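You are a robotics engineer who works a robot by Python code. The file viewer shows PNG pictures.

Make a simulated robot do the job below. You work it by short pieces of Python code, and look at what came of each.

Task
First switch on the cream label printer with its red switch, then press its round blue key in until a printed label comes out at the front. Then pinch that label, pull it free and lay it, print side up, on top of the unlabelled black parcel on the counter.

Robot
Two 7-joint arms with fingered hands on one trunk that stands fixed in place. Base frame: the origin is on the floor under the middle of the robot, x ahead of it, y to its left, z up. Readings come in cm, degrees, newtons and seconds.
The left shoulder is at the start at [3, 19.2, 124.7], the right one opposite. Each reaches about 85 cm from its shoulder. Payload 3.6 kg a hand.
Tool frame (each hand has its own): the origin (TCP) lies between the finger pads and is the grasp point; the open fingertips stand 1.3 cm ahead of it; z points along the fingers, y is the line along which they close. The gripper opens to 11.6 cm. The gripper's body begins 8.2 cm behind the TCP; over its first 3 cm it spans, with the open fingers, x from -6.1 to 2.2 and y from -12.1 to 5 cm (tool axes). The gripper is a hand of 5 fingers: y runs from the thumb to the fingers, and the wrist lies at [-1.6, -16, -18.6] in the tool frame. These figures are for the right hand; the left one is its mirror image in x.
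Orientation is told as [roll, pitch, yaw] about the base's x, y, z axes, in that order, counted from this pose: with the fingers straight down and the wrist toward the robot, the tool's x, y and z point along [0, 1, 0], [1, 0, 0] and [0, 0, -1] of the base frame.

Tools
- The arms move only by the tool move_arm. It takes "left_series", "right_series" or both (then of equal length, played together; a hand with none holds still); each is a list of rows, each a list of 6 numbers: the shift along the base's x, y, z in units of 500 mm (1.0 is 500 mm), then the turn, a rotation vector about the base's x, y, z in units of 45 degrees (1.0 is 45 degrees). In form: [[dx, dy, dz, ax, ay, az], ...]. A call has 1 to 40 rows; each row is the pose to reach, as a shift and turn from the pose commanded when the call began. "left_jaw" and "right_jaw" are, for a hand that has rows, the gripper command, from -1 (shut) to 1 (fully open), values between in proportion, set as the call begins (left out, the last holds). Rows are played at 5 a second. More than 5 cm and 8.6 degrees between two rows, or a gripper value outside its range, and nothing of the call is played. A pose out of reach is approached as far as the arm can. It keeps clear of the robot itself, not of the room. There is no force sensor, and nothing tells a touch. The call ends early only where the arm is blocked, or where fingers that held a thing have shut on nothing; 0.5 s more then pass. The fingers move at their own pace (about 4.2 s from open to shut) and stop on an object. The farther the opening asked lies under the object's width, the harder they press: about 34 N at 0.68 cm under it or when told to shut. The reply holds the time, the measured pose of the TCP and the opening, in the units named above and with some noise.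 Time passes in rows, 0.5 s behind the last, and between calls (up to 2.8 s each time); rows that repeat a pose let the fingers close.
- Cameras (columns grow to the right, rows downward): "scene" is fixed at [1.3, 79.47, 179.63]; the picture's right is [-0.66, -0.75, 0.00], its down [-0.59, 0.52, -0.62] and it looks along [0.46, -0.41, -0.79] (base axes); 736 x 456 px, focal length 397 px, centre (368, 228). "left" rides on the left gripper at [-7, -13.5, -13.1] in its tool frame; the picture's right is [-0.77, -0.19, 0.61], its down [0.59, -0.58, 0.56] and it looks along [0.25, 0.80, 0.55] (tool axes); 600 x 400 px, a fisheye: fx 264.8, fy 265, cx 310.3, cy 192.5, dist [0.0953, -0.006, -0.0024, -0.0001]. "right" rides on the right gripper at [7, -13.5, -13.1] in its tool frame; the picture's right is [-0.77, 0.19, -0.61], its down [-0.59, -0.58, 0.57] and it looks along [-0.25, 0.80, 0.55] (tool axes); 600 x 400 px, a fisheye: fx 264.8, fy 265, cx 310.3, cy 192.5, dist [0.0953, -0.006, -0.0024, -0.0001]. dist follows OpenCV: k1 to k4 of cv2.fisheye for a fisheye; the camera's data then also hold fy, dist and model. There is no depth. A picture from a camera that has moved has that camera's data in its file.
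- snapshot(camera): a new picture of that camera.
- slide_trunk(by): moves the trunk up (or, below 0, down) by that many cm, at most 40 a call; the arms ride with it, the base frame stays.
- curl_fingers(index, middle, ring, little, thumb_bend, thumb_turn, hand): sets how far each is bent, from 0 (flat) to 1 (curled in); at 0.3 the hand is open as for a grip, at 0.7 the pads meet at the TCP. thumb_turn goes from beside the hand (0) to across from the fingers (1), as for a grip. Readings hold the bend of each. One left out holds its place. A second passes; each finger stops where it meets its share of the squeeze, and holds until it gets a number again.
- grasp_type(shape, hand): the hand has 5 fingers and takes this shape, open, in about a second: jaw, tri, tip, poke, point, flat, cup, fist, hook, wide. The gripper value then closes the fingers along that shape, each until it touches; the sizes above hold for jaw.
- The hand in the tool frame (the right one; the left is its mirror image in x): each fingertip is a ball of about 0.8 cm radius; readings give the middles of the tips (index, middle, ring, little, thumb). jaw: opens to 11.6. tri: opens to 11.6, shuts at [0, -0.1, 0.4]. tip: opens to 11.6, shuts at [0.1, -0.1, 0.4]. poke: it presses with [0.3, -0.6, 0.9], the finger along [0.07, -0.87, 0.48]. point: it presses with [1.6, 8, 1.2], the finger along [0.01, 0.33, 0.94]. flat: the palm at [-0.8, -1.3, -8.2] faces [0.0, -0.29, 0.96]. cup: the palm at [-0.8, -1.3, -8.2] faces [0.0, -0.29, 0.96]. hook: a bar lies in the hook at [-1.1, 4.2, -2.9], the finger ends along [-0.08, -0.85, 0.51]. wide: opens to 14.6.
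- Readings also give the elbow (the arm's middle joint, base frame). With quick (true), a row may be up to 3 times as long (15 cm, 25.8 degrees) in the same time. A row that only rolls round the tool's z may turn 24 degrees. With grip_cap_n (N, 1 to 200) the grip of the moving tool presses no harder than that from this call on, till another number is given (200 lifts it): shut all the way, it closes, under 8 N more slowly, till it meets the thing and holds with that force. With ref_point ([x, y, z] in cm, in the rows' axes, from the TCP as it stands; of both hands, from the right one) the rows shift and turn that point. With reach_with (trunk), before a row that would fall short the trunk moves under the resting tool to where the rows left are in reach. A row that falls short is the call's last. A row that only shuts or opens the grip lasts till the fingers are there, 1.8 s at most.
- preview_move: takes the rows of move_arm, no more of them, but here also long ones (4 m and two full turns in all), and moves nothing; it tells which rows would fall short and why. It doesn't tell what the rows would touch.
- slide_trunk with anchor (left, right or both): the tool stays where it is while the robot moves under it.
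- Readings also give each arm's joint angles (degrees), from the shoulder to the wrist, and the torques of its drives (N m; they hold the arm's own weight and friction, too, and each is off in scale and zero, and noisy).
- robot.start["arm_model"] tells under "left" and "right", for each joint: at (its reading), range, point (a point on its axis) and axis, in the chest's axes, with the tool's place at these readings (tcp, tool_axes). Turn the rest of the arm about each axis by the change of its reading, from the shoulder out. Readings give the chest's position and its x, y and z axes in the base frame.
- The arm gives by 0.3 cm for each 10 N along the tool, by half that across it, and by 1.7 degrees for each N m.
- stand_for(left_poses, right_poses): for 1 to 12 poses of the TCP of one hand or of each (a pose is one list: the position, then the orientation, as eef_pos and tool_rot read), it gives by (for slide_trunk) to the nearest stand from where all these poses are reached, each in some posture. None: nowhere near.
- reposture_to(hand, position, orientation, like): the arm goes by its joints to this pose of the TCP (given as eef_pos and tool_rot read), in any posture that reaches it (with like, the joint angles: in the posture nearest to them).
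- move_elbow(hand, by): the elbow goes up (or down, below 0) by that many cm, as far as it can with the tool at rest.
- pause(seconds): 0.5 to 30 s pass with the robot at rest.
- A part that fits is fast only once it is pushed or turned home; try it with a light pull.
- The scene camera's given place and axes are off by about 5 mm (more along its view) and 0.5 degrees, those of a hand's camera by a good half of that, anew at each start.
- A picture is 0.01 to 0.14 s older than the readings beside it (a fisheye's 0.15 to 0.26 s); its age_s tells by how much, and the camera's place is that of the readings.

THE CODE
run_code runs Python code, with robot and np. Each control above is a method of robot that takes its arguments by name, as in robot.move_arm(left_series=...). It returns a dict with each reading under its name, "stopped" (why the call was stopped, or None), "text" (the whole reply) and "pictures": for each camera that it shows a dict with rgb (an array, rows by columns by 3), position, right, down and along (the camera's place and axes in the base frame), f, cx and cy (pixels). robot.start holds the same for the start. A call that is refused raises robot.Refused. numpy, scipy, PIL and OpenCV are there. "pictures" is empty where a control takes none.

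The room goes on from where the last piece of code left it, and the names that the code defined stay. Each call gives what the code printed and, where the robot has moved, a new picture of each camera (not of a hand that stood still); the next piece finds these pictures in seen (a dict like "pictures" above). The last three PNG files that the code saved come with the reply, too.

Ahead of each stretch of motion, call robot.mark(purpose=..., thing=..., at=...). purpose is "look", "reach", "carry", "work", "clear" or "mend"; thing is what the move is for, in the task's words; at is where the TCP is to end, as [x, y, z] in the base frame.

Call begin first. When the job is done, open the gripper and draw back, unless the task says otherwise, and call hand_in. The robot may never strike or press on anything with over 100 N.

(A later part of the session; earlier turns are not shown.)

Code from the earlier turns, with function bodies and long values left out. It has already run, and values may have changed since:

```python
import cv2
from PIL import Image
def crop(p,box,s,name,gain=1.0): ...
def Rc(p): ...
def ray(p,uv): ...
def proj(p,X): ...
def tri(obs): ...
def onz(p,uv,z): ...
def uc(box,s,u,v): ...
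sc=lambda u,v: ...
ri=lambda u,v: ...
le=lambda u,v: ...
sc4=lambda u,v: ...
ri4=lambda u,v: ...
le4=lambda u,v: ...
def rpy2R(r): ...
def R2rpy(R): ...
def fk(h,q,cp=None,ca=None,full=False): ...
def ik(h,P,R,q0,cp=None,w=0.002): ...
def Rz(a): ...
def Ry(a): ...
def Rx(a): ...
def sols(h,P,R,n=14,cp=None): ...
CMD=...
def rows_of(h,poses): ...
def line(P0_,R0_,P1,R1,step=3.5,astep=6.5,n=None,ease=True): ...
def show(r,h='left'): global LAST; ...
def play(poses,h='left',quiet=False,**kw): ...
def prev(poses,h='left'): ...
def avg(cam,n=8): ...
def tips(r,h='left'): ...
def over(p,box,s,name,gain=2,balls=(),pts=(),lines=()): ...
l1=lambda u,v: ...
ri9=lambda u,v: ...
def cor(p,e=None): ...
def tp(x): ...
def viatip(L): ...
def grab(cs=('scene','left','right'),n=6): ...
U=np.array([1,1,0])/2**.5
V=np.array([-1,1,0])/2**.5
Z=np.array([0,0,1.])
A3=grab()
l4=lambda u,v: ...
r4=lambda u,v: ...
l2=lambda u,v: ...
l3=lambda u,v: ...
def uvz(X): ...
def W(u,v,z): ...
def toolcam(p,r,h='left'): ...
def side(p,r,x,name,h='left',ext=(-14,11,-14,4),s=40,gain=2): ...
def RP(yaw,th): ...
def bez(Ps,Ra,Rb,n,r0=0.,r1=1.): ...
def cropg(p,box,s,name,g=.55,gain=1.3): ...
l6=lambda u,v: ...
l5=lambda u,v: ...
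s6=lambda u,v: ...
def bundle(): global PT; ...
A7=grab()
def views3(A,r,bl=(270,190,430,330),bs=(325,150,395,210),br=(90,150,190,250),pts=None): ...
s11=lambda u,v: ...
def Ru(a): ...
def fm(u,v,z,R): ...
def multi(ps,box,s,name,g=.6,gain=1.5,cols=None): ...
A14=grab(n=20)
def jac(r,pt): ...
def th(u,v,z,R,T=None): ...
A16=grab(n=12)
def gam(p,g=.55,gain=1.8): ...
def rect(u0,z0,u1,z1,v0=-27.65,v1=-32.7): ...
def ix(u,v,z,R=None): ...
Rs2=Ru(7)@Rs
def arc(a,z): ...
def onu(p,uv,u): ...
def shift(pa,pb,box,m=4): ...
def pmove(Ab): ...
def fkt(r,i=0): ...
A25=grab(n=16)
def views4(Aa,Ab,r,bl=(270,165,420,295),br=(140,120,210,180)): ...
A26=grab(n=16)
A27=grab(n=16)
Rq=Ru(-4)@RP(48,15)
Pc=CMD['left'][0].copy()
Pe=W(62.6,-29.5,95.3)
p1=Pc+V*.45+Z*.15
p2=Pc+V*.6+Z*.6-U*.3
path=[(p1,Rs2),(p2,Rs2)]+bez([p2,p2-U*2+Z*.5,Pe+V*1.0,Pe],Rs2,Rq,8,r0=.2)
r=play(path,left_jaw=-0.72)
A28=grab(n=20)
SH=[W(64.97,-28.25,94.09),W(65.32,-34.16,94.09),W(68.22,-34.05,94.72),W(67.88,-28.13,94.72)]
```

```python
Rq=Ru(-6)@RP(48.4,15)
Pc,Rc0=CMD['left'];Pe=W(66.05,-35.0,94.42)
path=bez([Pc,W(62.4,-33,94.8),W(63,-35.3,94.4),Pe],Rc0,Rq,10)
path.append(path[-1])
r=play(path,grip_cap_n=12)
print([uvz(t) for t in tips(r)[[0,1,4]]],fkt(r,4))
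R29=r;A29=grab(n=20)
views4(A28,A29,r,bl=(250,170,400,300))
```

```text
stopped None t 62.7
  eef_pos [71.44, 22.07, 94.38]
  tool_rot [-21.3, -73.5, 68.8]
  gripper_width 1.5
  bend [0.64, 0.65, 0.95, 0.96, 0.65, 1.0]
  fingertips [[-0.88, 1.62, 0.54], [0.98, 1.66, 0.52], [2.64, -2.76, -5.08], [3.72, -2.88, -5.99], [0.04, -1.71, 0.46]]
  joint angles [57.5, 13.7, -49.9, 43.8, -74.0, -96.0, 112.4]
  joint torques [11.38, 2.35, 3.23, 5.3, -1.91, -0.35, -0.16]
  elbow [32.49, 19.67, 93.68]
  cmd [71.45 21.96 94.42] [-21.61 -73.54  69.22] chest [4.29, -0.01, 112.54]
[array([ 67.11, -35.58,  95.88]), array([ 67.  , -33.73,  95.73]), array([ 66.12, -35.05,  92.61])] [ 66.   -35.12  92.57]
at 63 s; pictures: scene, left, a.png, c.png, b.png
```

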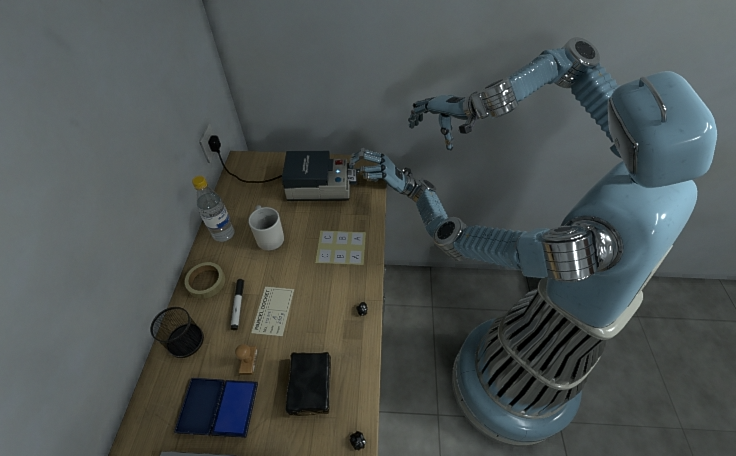

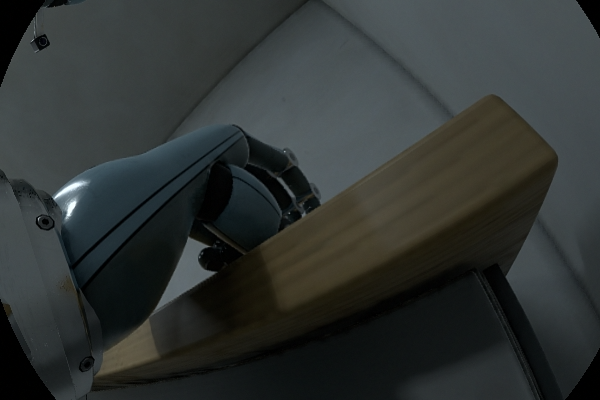

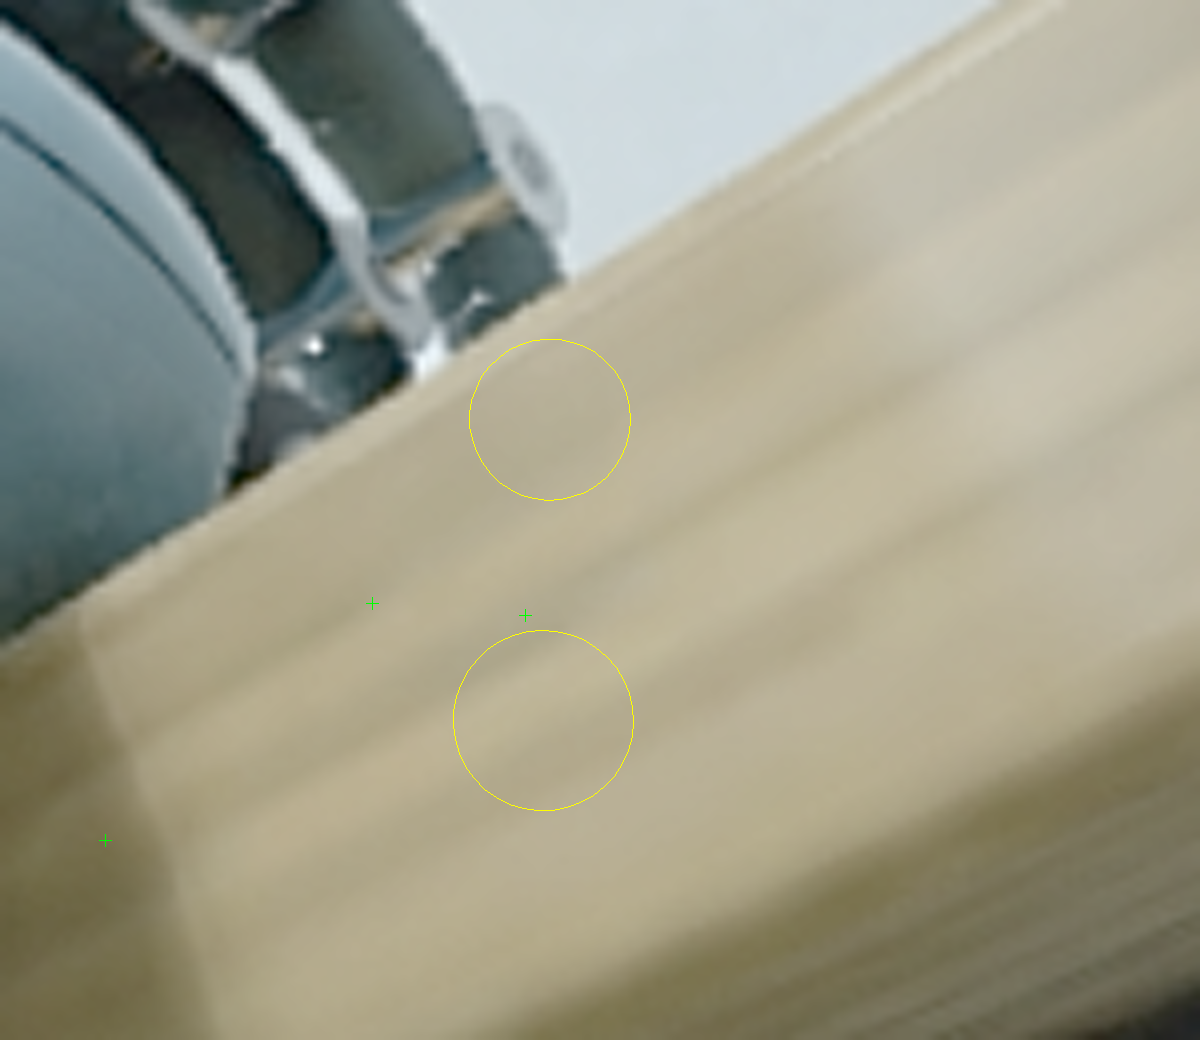

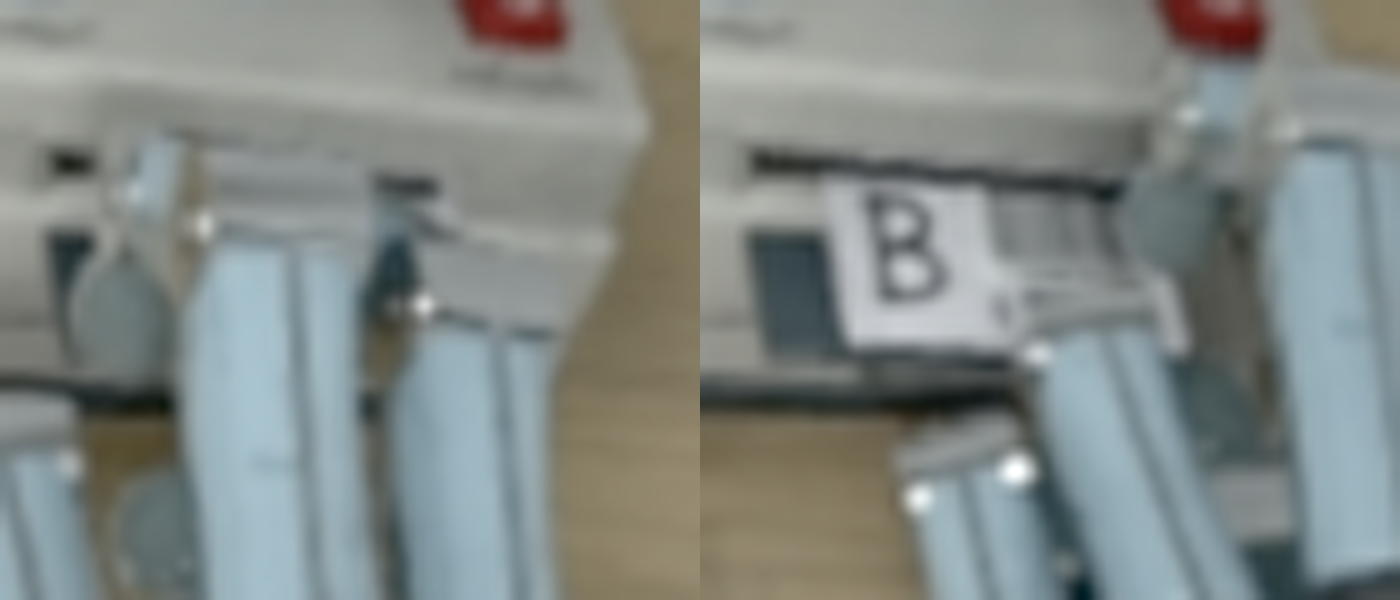

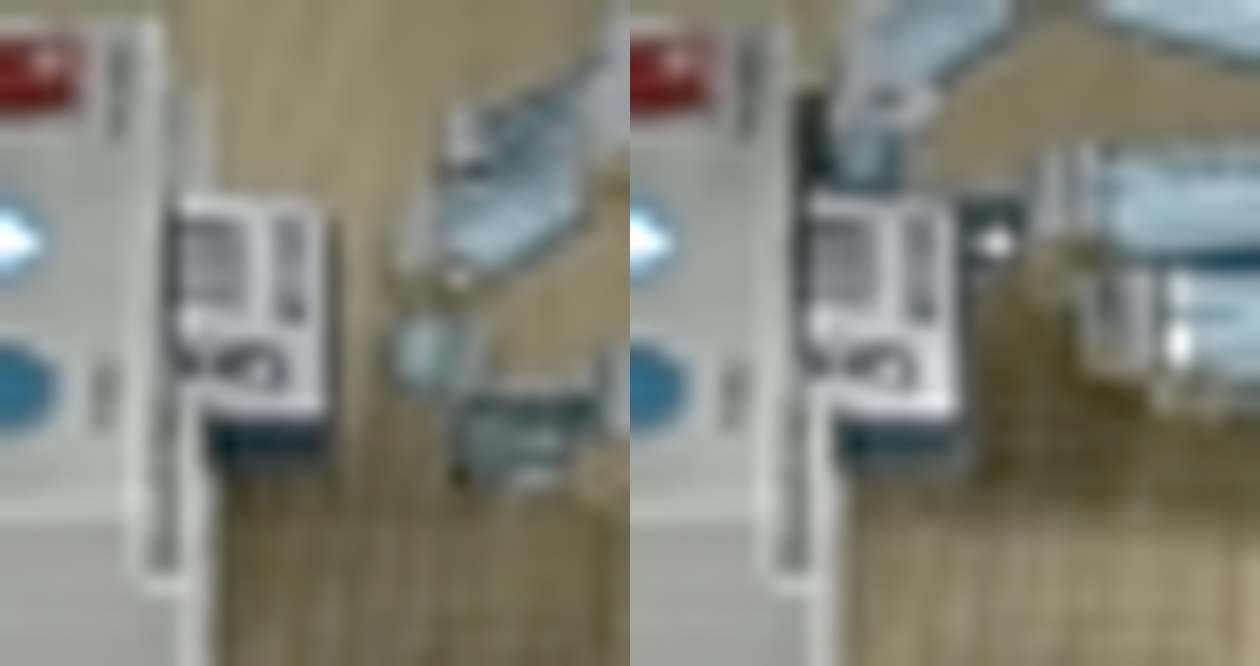

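```python
pr=cor(A29['right'])
for n,uv,z in [('shelfFL',(768,366),94.09),('shelfBL',(748,232),94.09),('labNL',(851,346),94.12),('labNR',(1190,352),94.12),('labWallL',(824,178),94.6)]:
    print(n,uvz(onz(pr,uc((140,120),10,uv[0]-700,uv[1]),z)))
over(gam(A29['right'],.6,1.6),(165,120,220,180),18,'a.png',gain=1,pts=SH,balls=tips(R29)[[0,1,4]])
```

```text
shelfFL [ 64.79 -28.15  94.09]
shelfBL [ 67.21 -28.07  94.09]
labNL [ 65.25 -29.32  94.12]
labNR [ 65.72 -34.39  94.12]
labWallL [ 67.9  -29.08  94.6 ]
at 63 s; pictures: a.png
```

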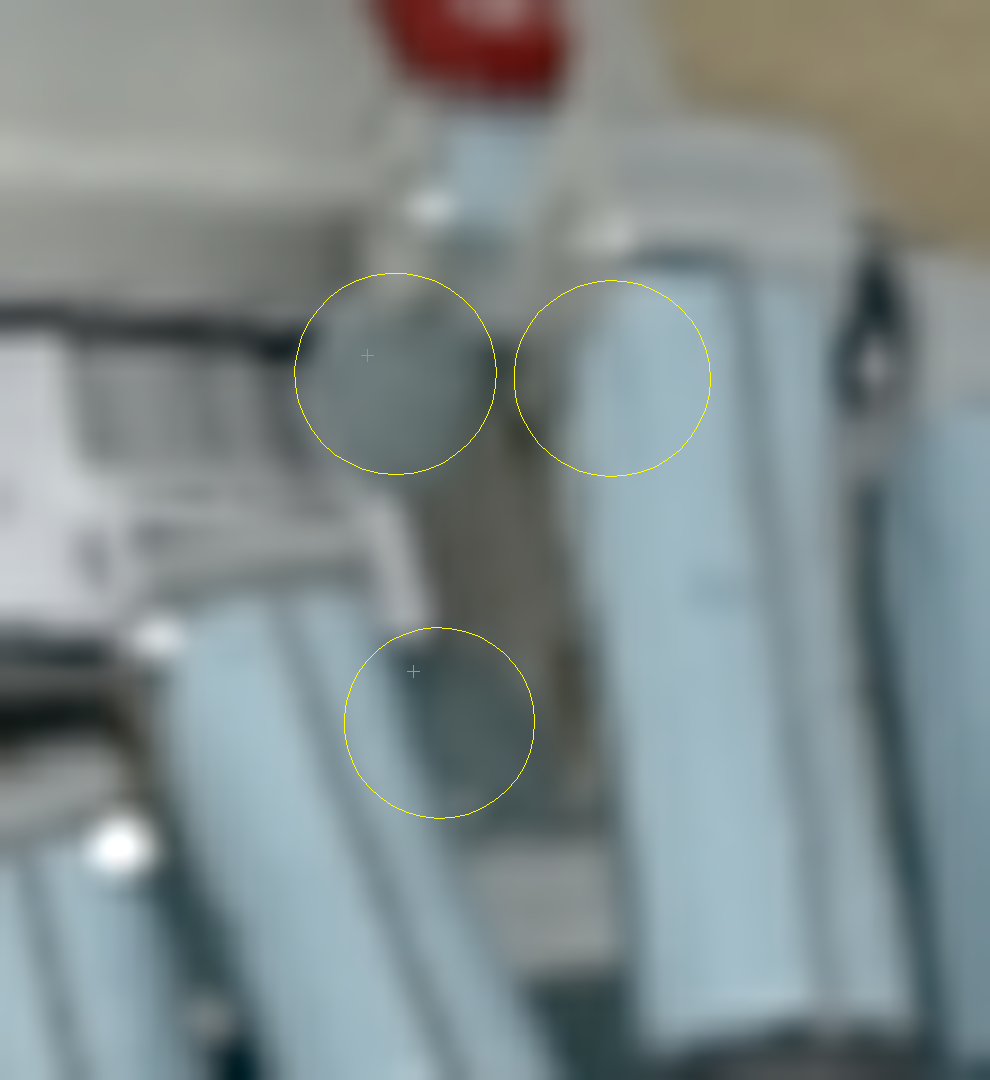

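```python
Pc=CMD['left'][0]+V*.07+Z*.08
r=play([(Pc,Rq)]*6,left_jaw=-1)
print([uvz(t) for t in tips(r)[[0,1,4]]],fkt(r,4));print(r['text'][:200])
R30=r;A30=grab(('scene','right'),n=20)
def views5(Aa,Ab,br=(140,120,215,185)):
    multi([Aa['right'],Ab['right']],br,10,'c.png',gain=1.7)
    multi([Aa['scene'],Ab['scene']],(338,158,376,195),18,'b.png',cols=2)
views5(A29,A30)
```

```text
stopped None t 64.4
  eef_pos [71.35, 22.05, 94.47]
  tool_rot [-21.2, -73.7, 68.8]
  gripper_width 0.0
  bend [0.71, 0.7, 0.98, 0.99, 0.69, 1.0]
  fingertips [[-0.85, 0.44, 0.35], [0.89, 0.76, 0.52], [2.57, -2.68, -5.66], [3.8, -2.87, -6.5], [0.03, -0.79, 0.28]]
  joint angles [57.3, 14.0, -50.0, 44.5, -74.1, -96.2, 111.9]
  joint torques [10.62, 1.38, 3.01, 4.12, -1.08, -0.22, -0.08]
  elbow [32.69, 19.8, 93.53]
  cmd [71.4  22.01 94.5 ] [-21.61 -73.54  69.22] chest [4.26, -0.02, 112.54]
[array([ 66.54, -35.64,  94.89]), array([ 66.69, -33.87,  94.97]), array([ 66.11, -34.91,  93.64])] [ 65.99 -34.9   93.63]
clock: 64.4
left_eef_pos: [71.35, 22.05, 94.47]
left_tool_rot: [-21.2, -73.7, 68.8]
left_gripper_width: 0.0
left_shape: tri
left_bend: [0.71, 0.7, 0.98, 0.99, 0.69, 1.0]
left_fingertips: [[-0.85, 0.44
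at 64 s; pictures: scene, left, c.png, b.png
```

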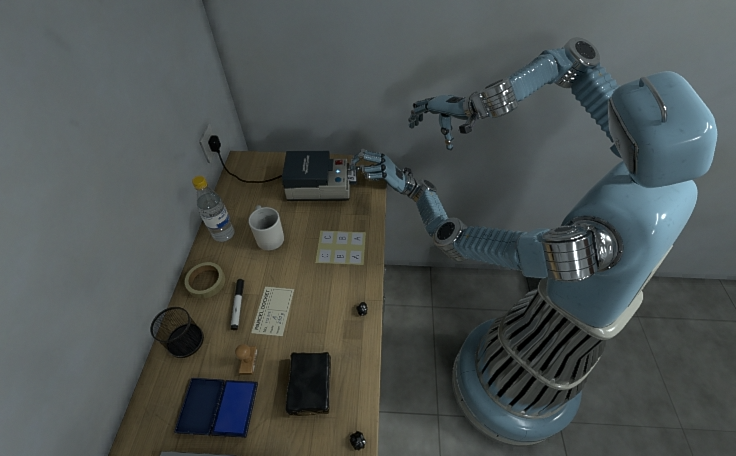

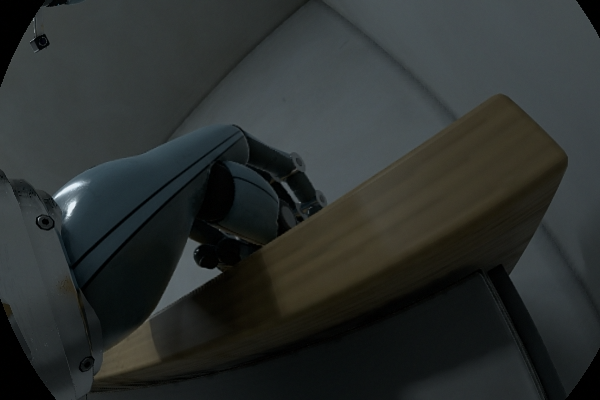

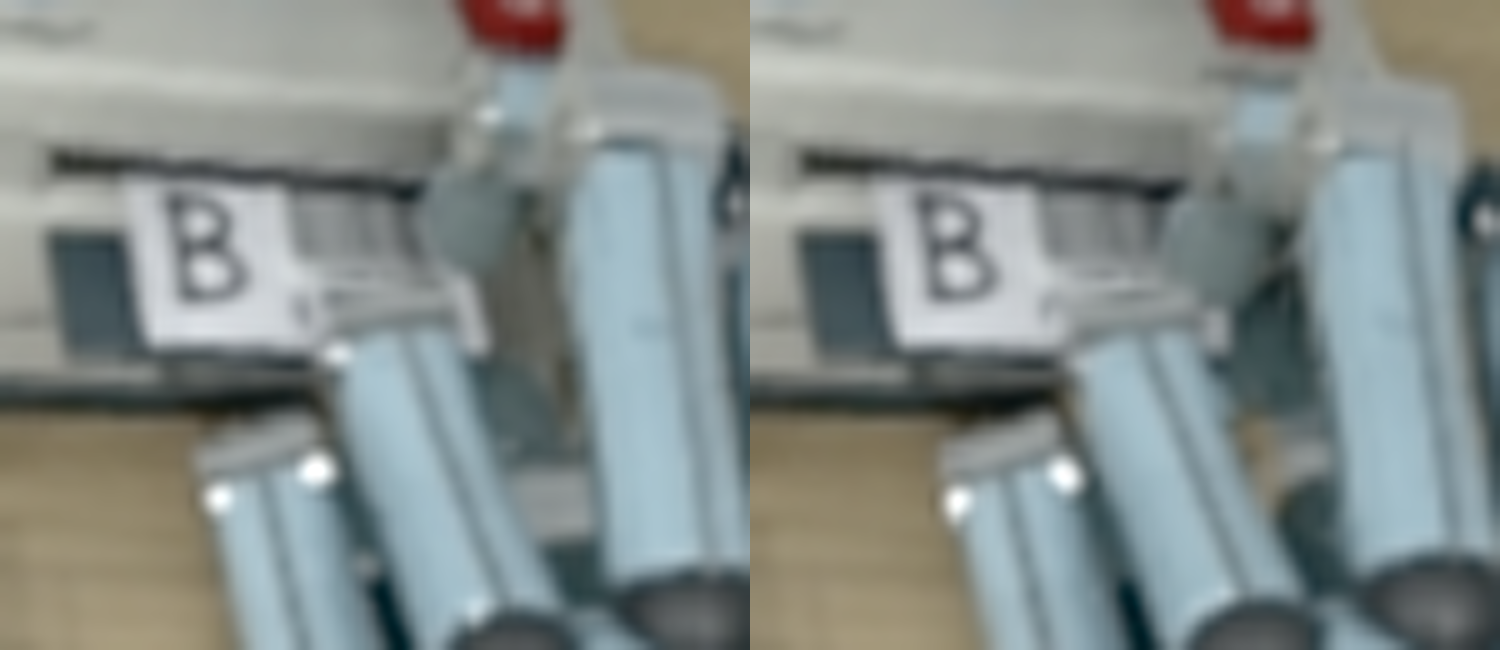

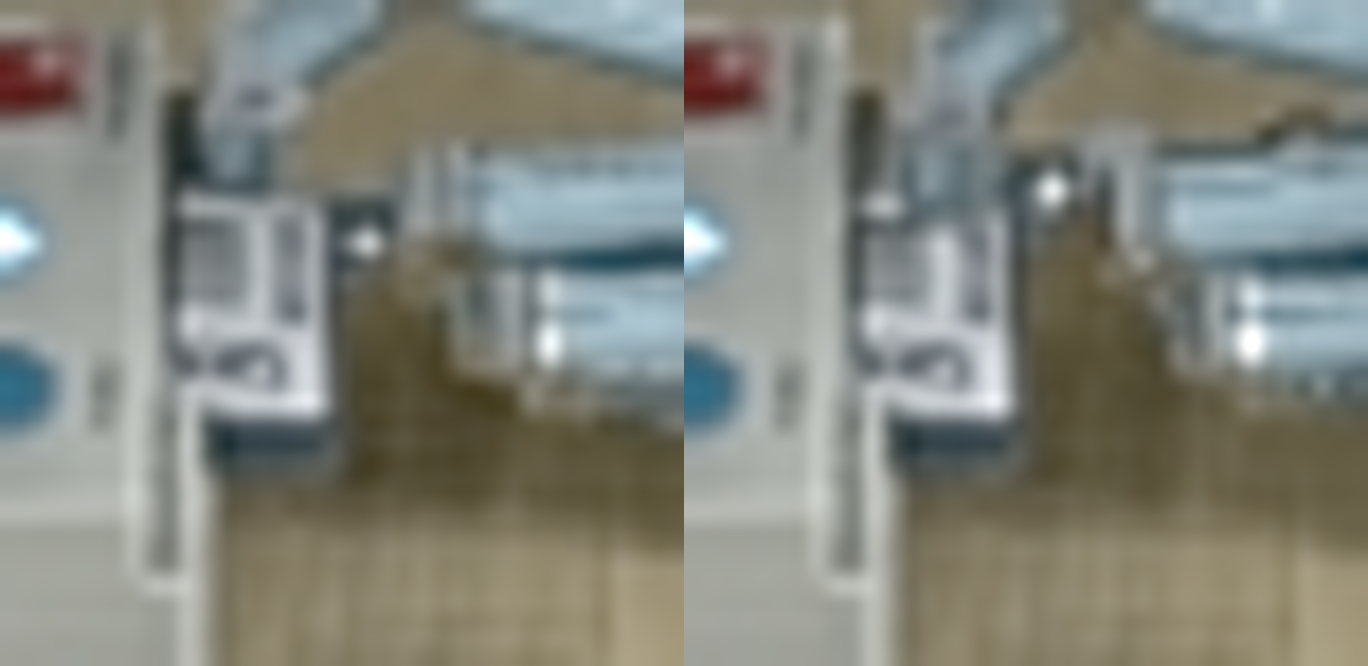

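```python
Pc=CMD['left'][0].copy();Up=Rz(3.4)@U;Vp=Rz(3.4)@V
robot.mark(purpose='mend',thing='printed label',at=(Pc-Up*1.5+Z*.3).tolist())
r=play([(Pc-Up*a+Z*b,Rq) for a,b in [(0,.12),(0.03,.24),(.15,.28),(.33,.28),(.5,.28),(.6,.28)]])
print([uvz(t) for t in tips(r)[[0,1,4]]],fkt(r,4))
R31=r;A31=grab(('scene','right'),n=20);pmove(A31)
views5(A30,A31)
```

```text
stopped None t 66.1
  eef_pos [70.95, 21.44, 94.74]
  tool_rot [-21.2, -73.6, 68.7]
  gripper_width 0.9
  bend [0.71, 0.71, 1.0, 1.0, 0.63, 1.0]
  fingertips [[-0.89, 0.48, 0.43], [1.01, 0.56, 0.49], [2.61, -2.6, -6.35], [3.74, -2.77, -7.04], [-0.02, -0.72, 0.17]]
  joint angles [56.9, 14.1, -50.0, 46.3, -74.3, -96.7, 110.6]
  joint torques [11.48, 1.62, 3.25, 4.98, -1.8, -0.35, -0.08]
  elbow [32.63, 20.04, 93.73]
  cmd [71.01 21.56 94.78] [-21.61 -73.54  69.22] chest [4.29, -0.02, 112.54]
[array([ 65.92, -35.83,  95.18]), array([ 65.89, -33.93,  95.05]), array([ 65.31, -35.11,  94.01])] [ 65.37 -35.06  93.89]
[ 70.64 -30.02  96.5 ] [-0.02 -0.91  0.  ] 0.95
[ 79.98 -30.49  99.3 ] [-0.01 -0.16  0.  ] 0.87
[ 85.24 -26.55  91.  ] [-0.31 -0.01  0.  ] 0.92
[ 69.75 -24.98  91.  ] [-0.48 -0.94  0.  ] 0.95
at 66 s; pictures: scene, left, c.png, b.png
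```

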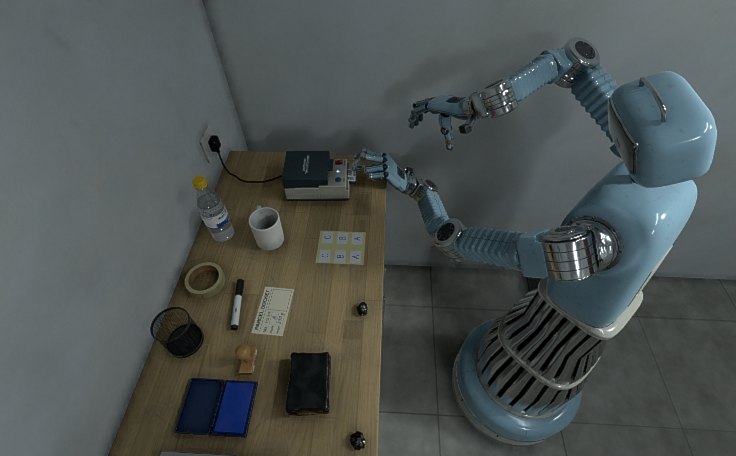

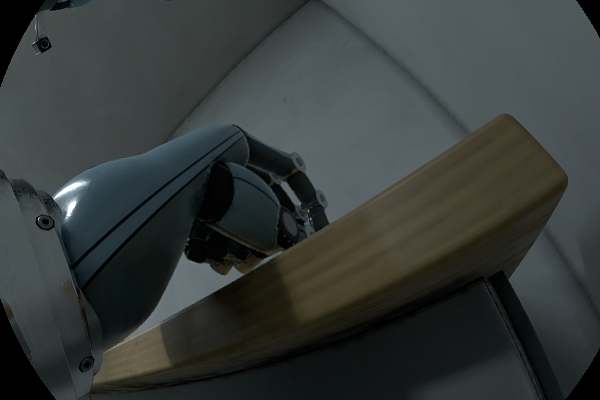

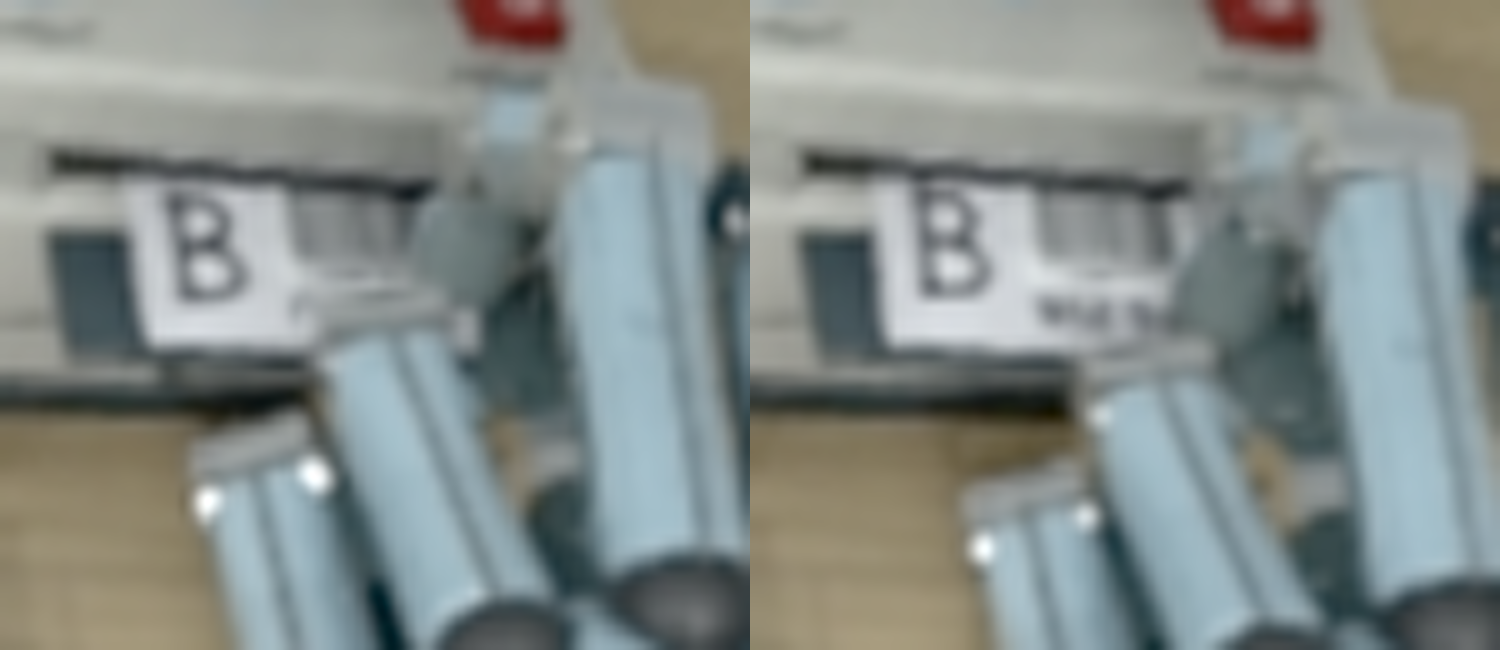

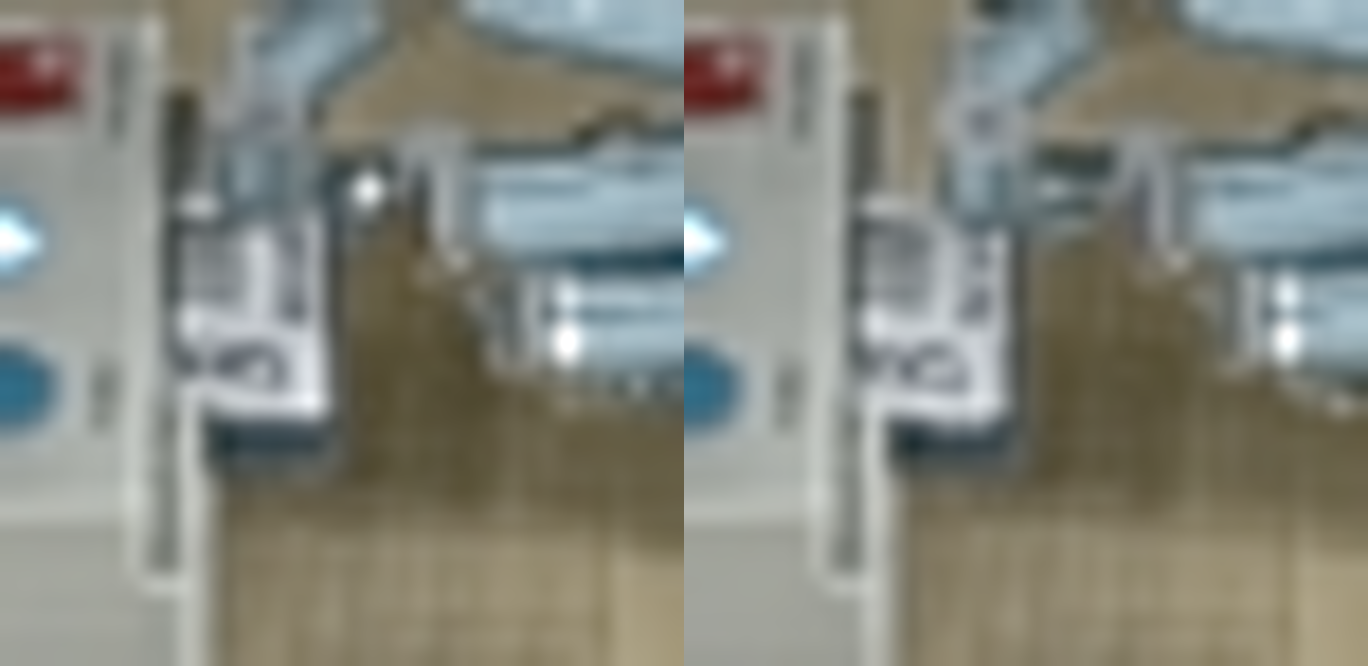

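```python
A31=grab(('scene','right'),n=40)
def grid(p,box,s,name,g=.7,gain=1.5):
    im=cv2.resize((255*np.clip(gain*p['rgb'][box[1]:box[3],box[0]:box[2]]/255.,0,1)**g).astype(np.uint8),None,fx=s,fy=s,interpolation=cv2.INTER_LANCZOS4)
    Image.fromarray(im).save(name)
grid(A31['right'],(138,128,198,165),20,'a.png')
grid(A31['scene'],(340,162,365,190),36,'b.png')
grid(A29['right'],(100,100,165,175),14,'c.png',g=.9,gain=2)
```

```text
at 66 s; pictures: a.png, b.png, c.png
```

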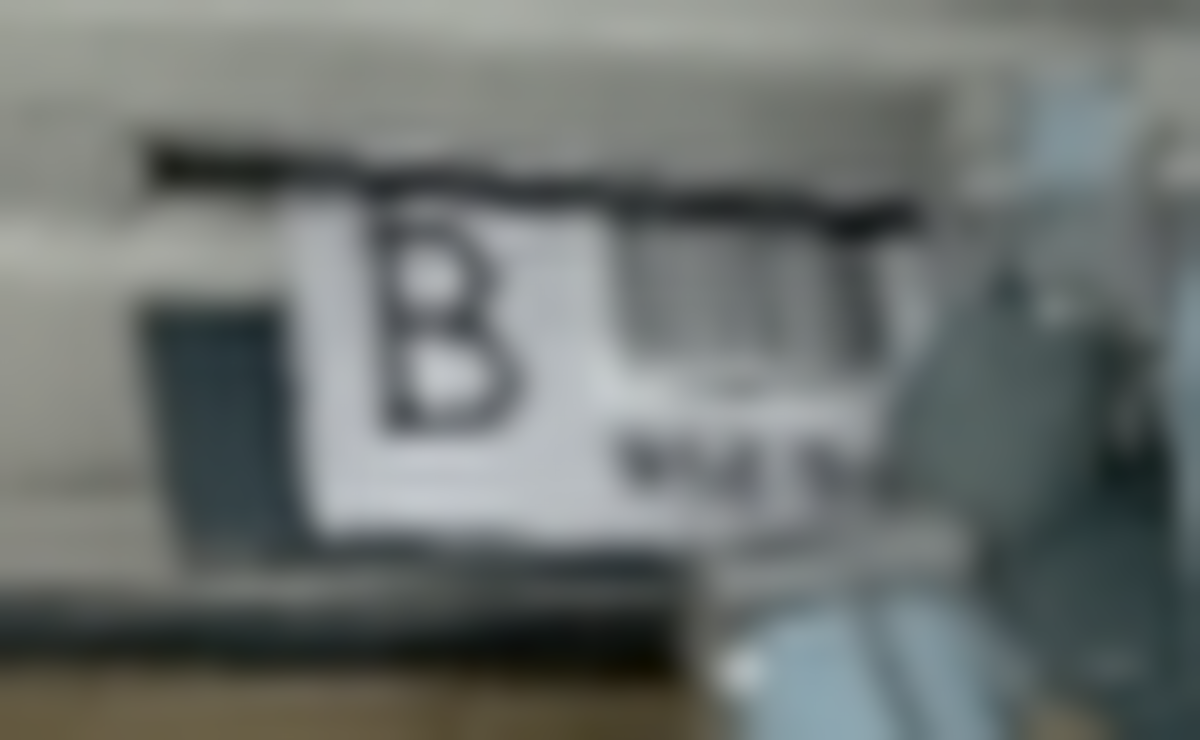

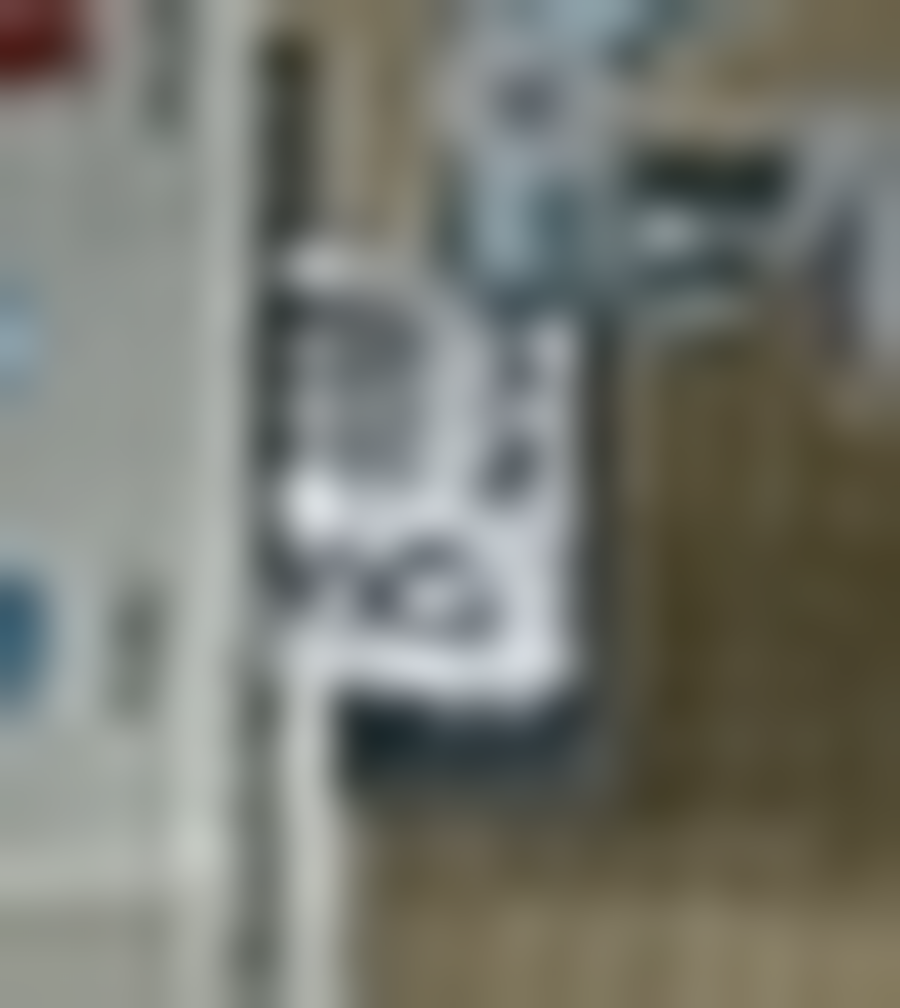

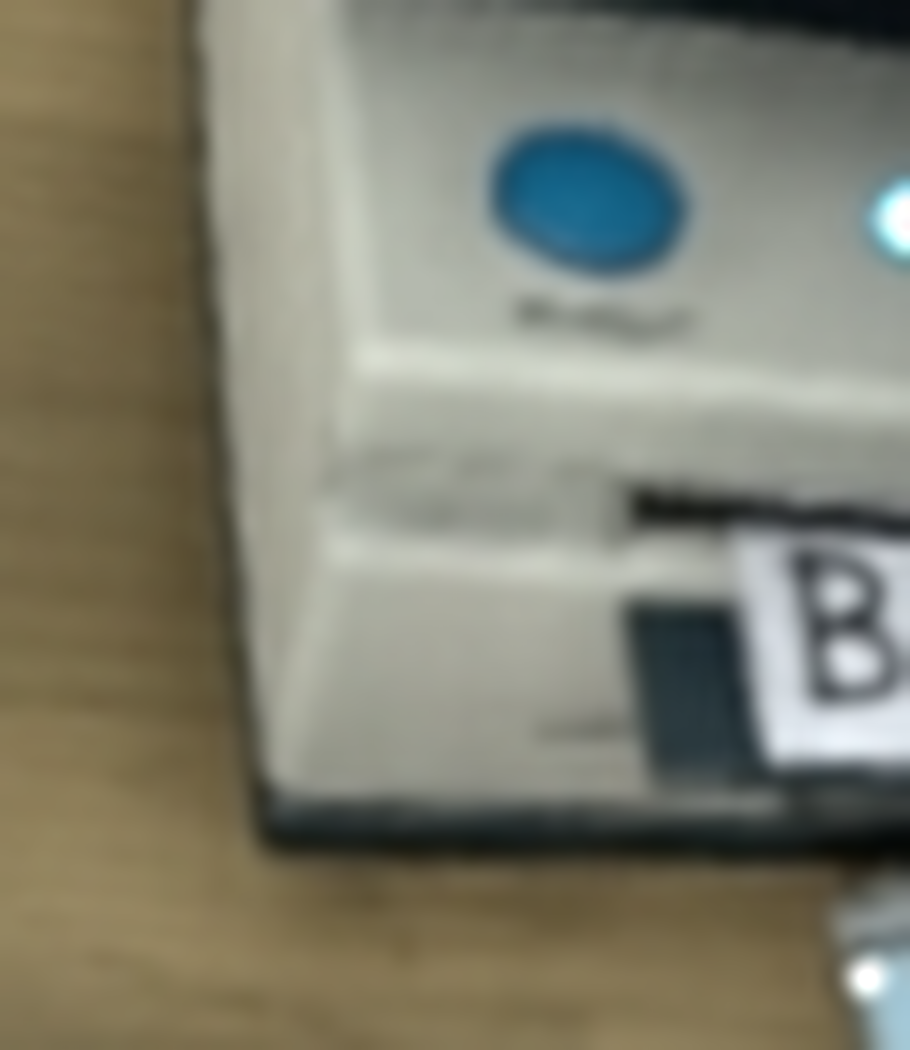

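```python
pr=cor(A31['right']);ps=cor(A31['scene'])
for n,a,b in [('labNL',(313,540),(572,712)),('labWall',(280,186),(255,672)),('shelfFL',(185,573),(605,800)),('shelfBL',(138,303),(330,792)),('Bbot',(386,433),(497,650)),('slotL',(143,170),(245,715))]:
    X,e=tri([(pr,uc((138,128),20,*a)),(ps,uc((340,162),36,*b))]);print(n,uvz(X),e)
# profile of the printer's front from the earlier close views
pa=cor(A3['left']);pb=cor(A7['left']);pc=cor(A14['left'])
for n,uv in [('deck top front',(362,640)),('deck bottom front',(410,685)),('ledge front',(455,700))]:
    o,d=ray(pa,uc((260,100),6,*uv));print(n,uvz(o+d*(-24.3-o@V)/(d@V)))
for n,uv,u in [('deck top',(600,150),68.1),('seam',(700,222),68.1),('ledge top',(710,235),67.6),('ledge highlight',(720,255),67.45),('slot top',(618,273),68.0),('slot bot',(628,290),68.0),('shelf under back',(640,338),67.4)]:
    print(n,uvz(onu(pb,uc((270,190),7,*uv),u)))
multi([A16['left']],(340,185,420,255),15,'a.png',g=.7,gain=2.5)
multi([A3['left']],(305,170,375,240),15,'b.png',g=.9,gain=2)
```

```text
labNL [ 65.25 -29.14  94.03] [ 0.08 -0.09  0.12  0.24]
labWall [ 67.92 -28.99  94.66] [-0.02  0.02 -0.03 -0.07]
shelfFL [ 64.93 -28.24  93.95] [ 0.05 -0.06  0.08  0.16]
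shelfBL [ 67.21 -28.07  94.11] [ 0.06 -0.06  0.08  0.16]
Bbot [ 65.95 -29.63  94.37] [-0.02  0.02 -0.03 -0.06]
slotL [ 67.81 -28.01  94.83] [ 0.25 -0.25  0.33  0.69]
deck top front [ 69.06 -24.3   95.49]
deck bottom front [ 69.36 -24.3   93.67]
ledge front [ 68.3  -24.3   93.72]
deck top [ 68.1  -33.58  96.23]
seam [ 68.1  -34.12  94.78]
ledge top [ 67.6  -34.16  94.43]
ledge highlight [ 67.45 -34.14  94.12]
slot top [ 68.   -32.99  94.77]
slot bot [ 68.   -32.99  94.53]
shelf under back [ 67.4  -32.88  93.8 ]
at 66 s; pictures: a.png, b.png
```

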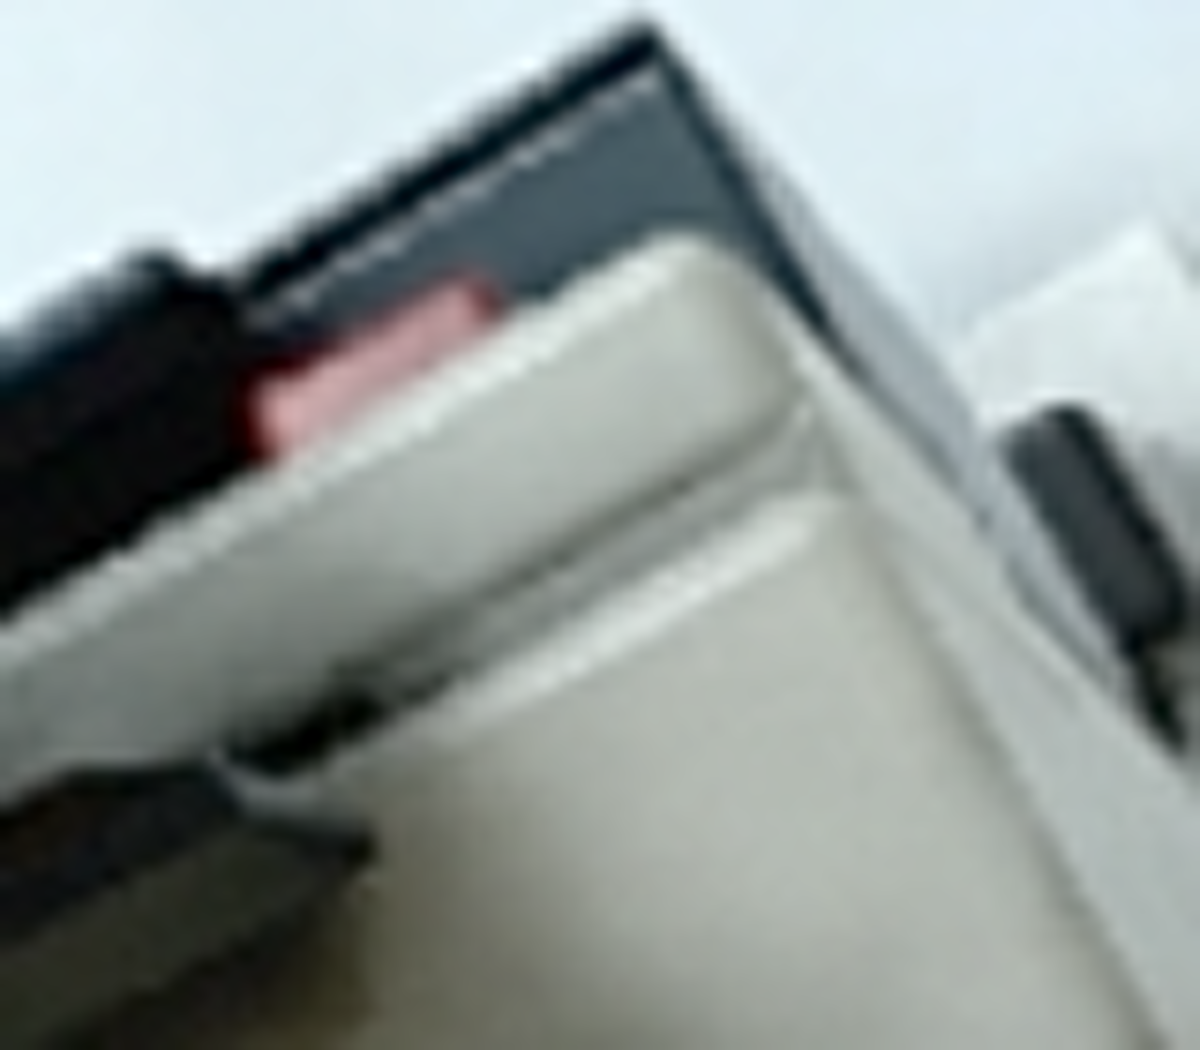

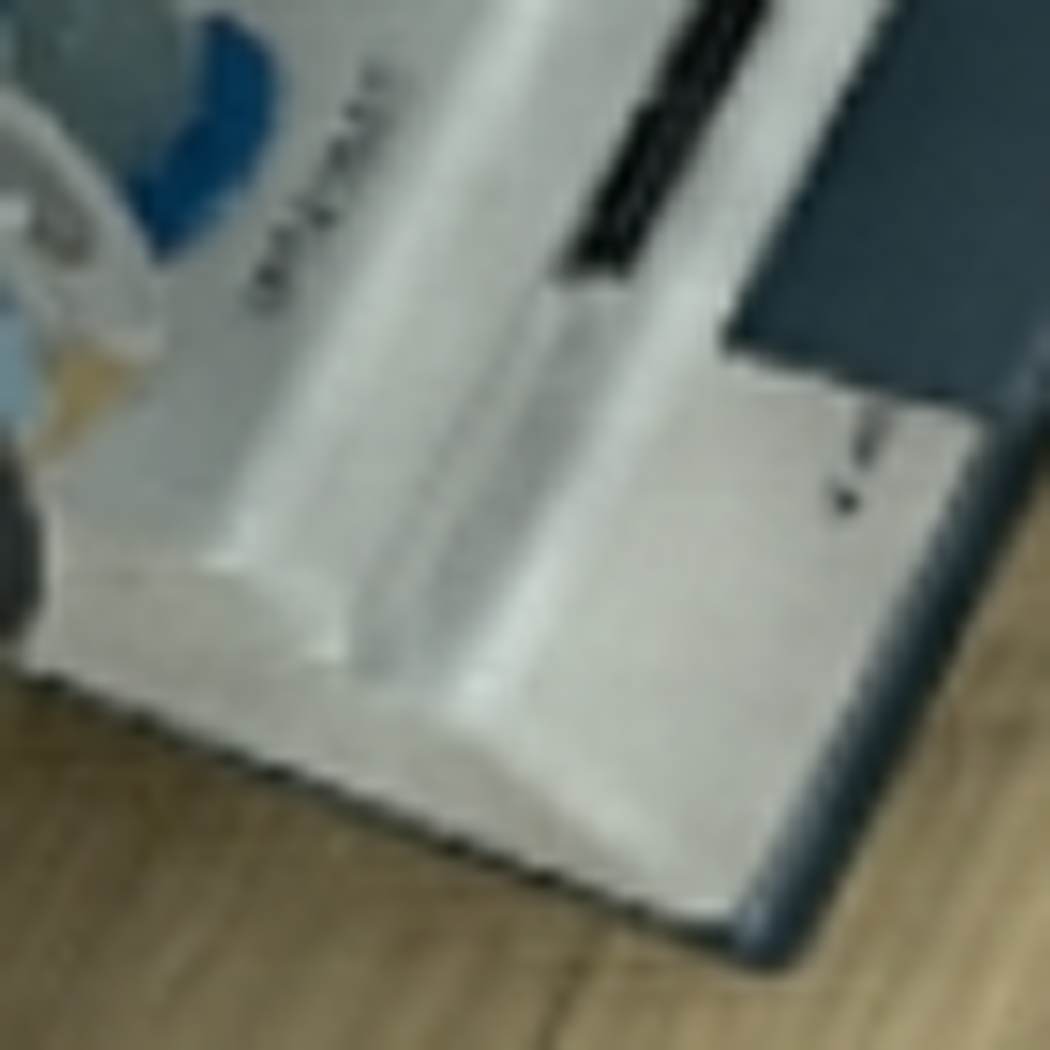

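```python
IX=np.array([-0.92,1.91,0.48])
O_=W(67.21,-28.07,0)
def loc(a,b,z,R=None,T=None):
    R=Rs2 if R is None else R
    return (O_+a*Up+b*Vp+z*Z-R@(IX if T is None else T),R)
def abz(X): return np.array([(X-O_)@Up,(X-O_)@Vp,X[2]])
robot.mark(purpose='mend',thing='printed label',at=loc(-1.35,-.85,94.87)[0].tolist())
Pc=CMD['left'][0].copy();p1=Pc-Up*.15+Z*.05-Vp*.1;p2=Pc-Up*.6+Z*.15-Vp*.2
Pe=loc(-1.2,-.1,95.9)[0]
path=[(Pc,Rq),(Pc,Rq),(p1,Rq),(p2,Rq)]+bez([p2,p2-Up*2.2+Z*.8,Pe-Up*1.6+Z*.5,Pe],Rq,Rs2,11,r0=.1)
path+=[loc(*x) for x in [(-.95,-.1,95.45),(-.8,-.1,95.1),(-.76,-.1,94.93),(-.75,-.12,94.87)]]
for p,R in path[3:]: print(abz(p+R@IX),abz(p+R@[0,-1.87,.53]))
r=play(path,left_jaw=-0.62)
print([abz(t) for t in tips(r)[[0,1,4]]],abz(W(*fkt(r))))
R32=r;A32=grab(n=16)
views4(A31,A32,r)
```

```text
[-1.8  -7.71 96.73] [-2.75 -7.18 93.  ]
[-1.94 -7.7  96.79] [-2.9  -7.17 93.05]
[-2.29 -7.55 96.9 ] [-3.27 -7.   93.18]
[-2.67 -7.05 97.  ] [-3.74 -6.43 93.31]
[-2.93 -6.07 97.03] [-4.13 -5.35 93.4 ]
[-2.99 -4.67 96.96] [-4.35 -3.82 93.41]
[-2.83 -3.11 96.8 ] [-4.36 -2.12 93.36]
[-2.49 -1.71 96.57] [-4.18 -0.59 93.25]
[-2.06 -0.72 96.33] [-3.89  0.51 93.12]
[-1.63 -0.23 96.11] [-3.58  1.1  93.01]
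[-1.32 -0.1  95.96] [-3.34  1.29 92.94]
[-1.2 -0.1 95.9] [-3.25  1.32 92.91]
[-0.95 -0.1  95.45] [-3.    1.32 92.46]
[-0.8 -0.1 95.1] [-2.85  1.32 92.11]
[-0.76 -0.1  94.93] [-2.81  1.32 91.94]
[-0.75 -0.12 94.87] [-2.8   1.3  91.88]
stopped None t 70.6
  eef_pos [65.09, 26.83, 93.72]
  tool_rot [11.5, -54.3, 35.6]
  gripper_width 2.21
  bend [0.62, 0.63, 0.95, 0.96, 0.62, 1.0]
  fingertips [[-0.89, 1.86, 0.44], [0.92, 1.92, 0.45], [2.61, -2.62, -5.13], [3.72, -2.9, -6.04], [-0.06, -1.89, 0.63]]
  joint angles [41.5, 33.1, -43.9, 94.7, -56.7, -93.3, 77.4]
  joint torques [9.35, 2.8, 5.17, 5.04, -1.99, 0.24, -0.05]
  elbow [26.9, 31.93, 90.96]
  cmd [65.16 26.74 93.7 ] [ 12.08 -54.39  35.13] chest [4.25, -0.05, 112.54]
[array([-0.78,  0.03, 94.88]), array([-0.63,  1.82, 95.13]), array([-2.71,  1.34, 91.82])] [-0.97  0.01 94.77]
at 71 s; pictures: scene, left, a.png, c.png, b.png
```

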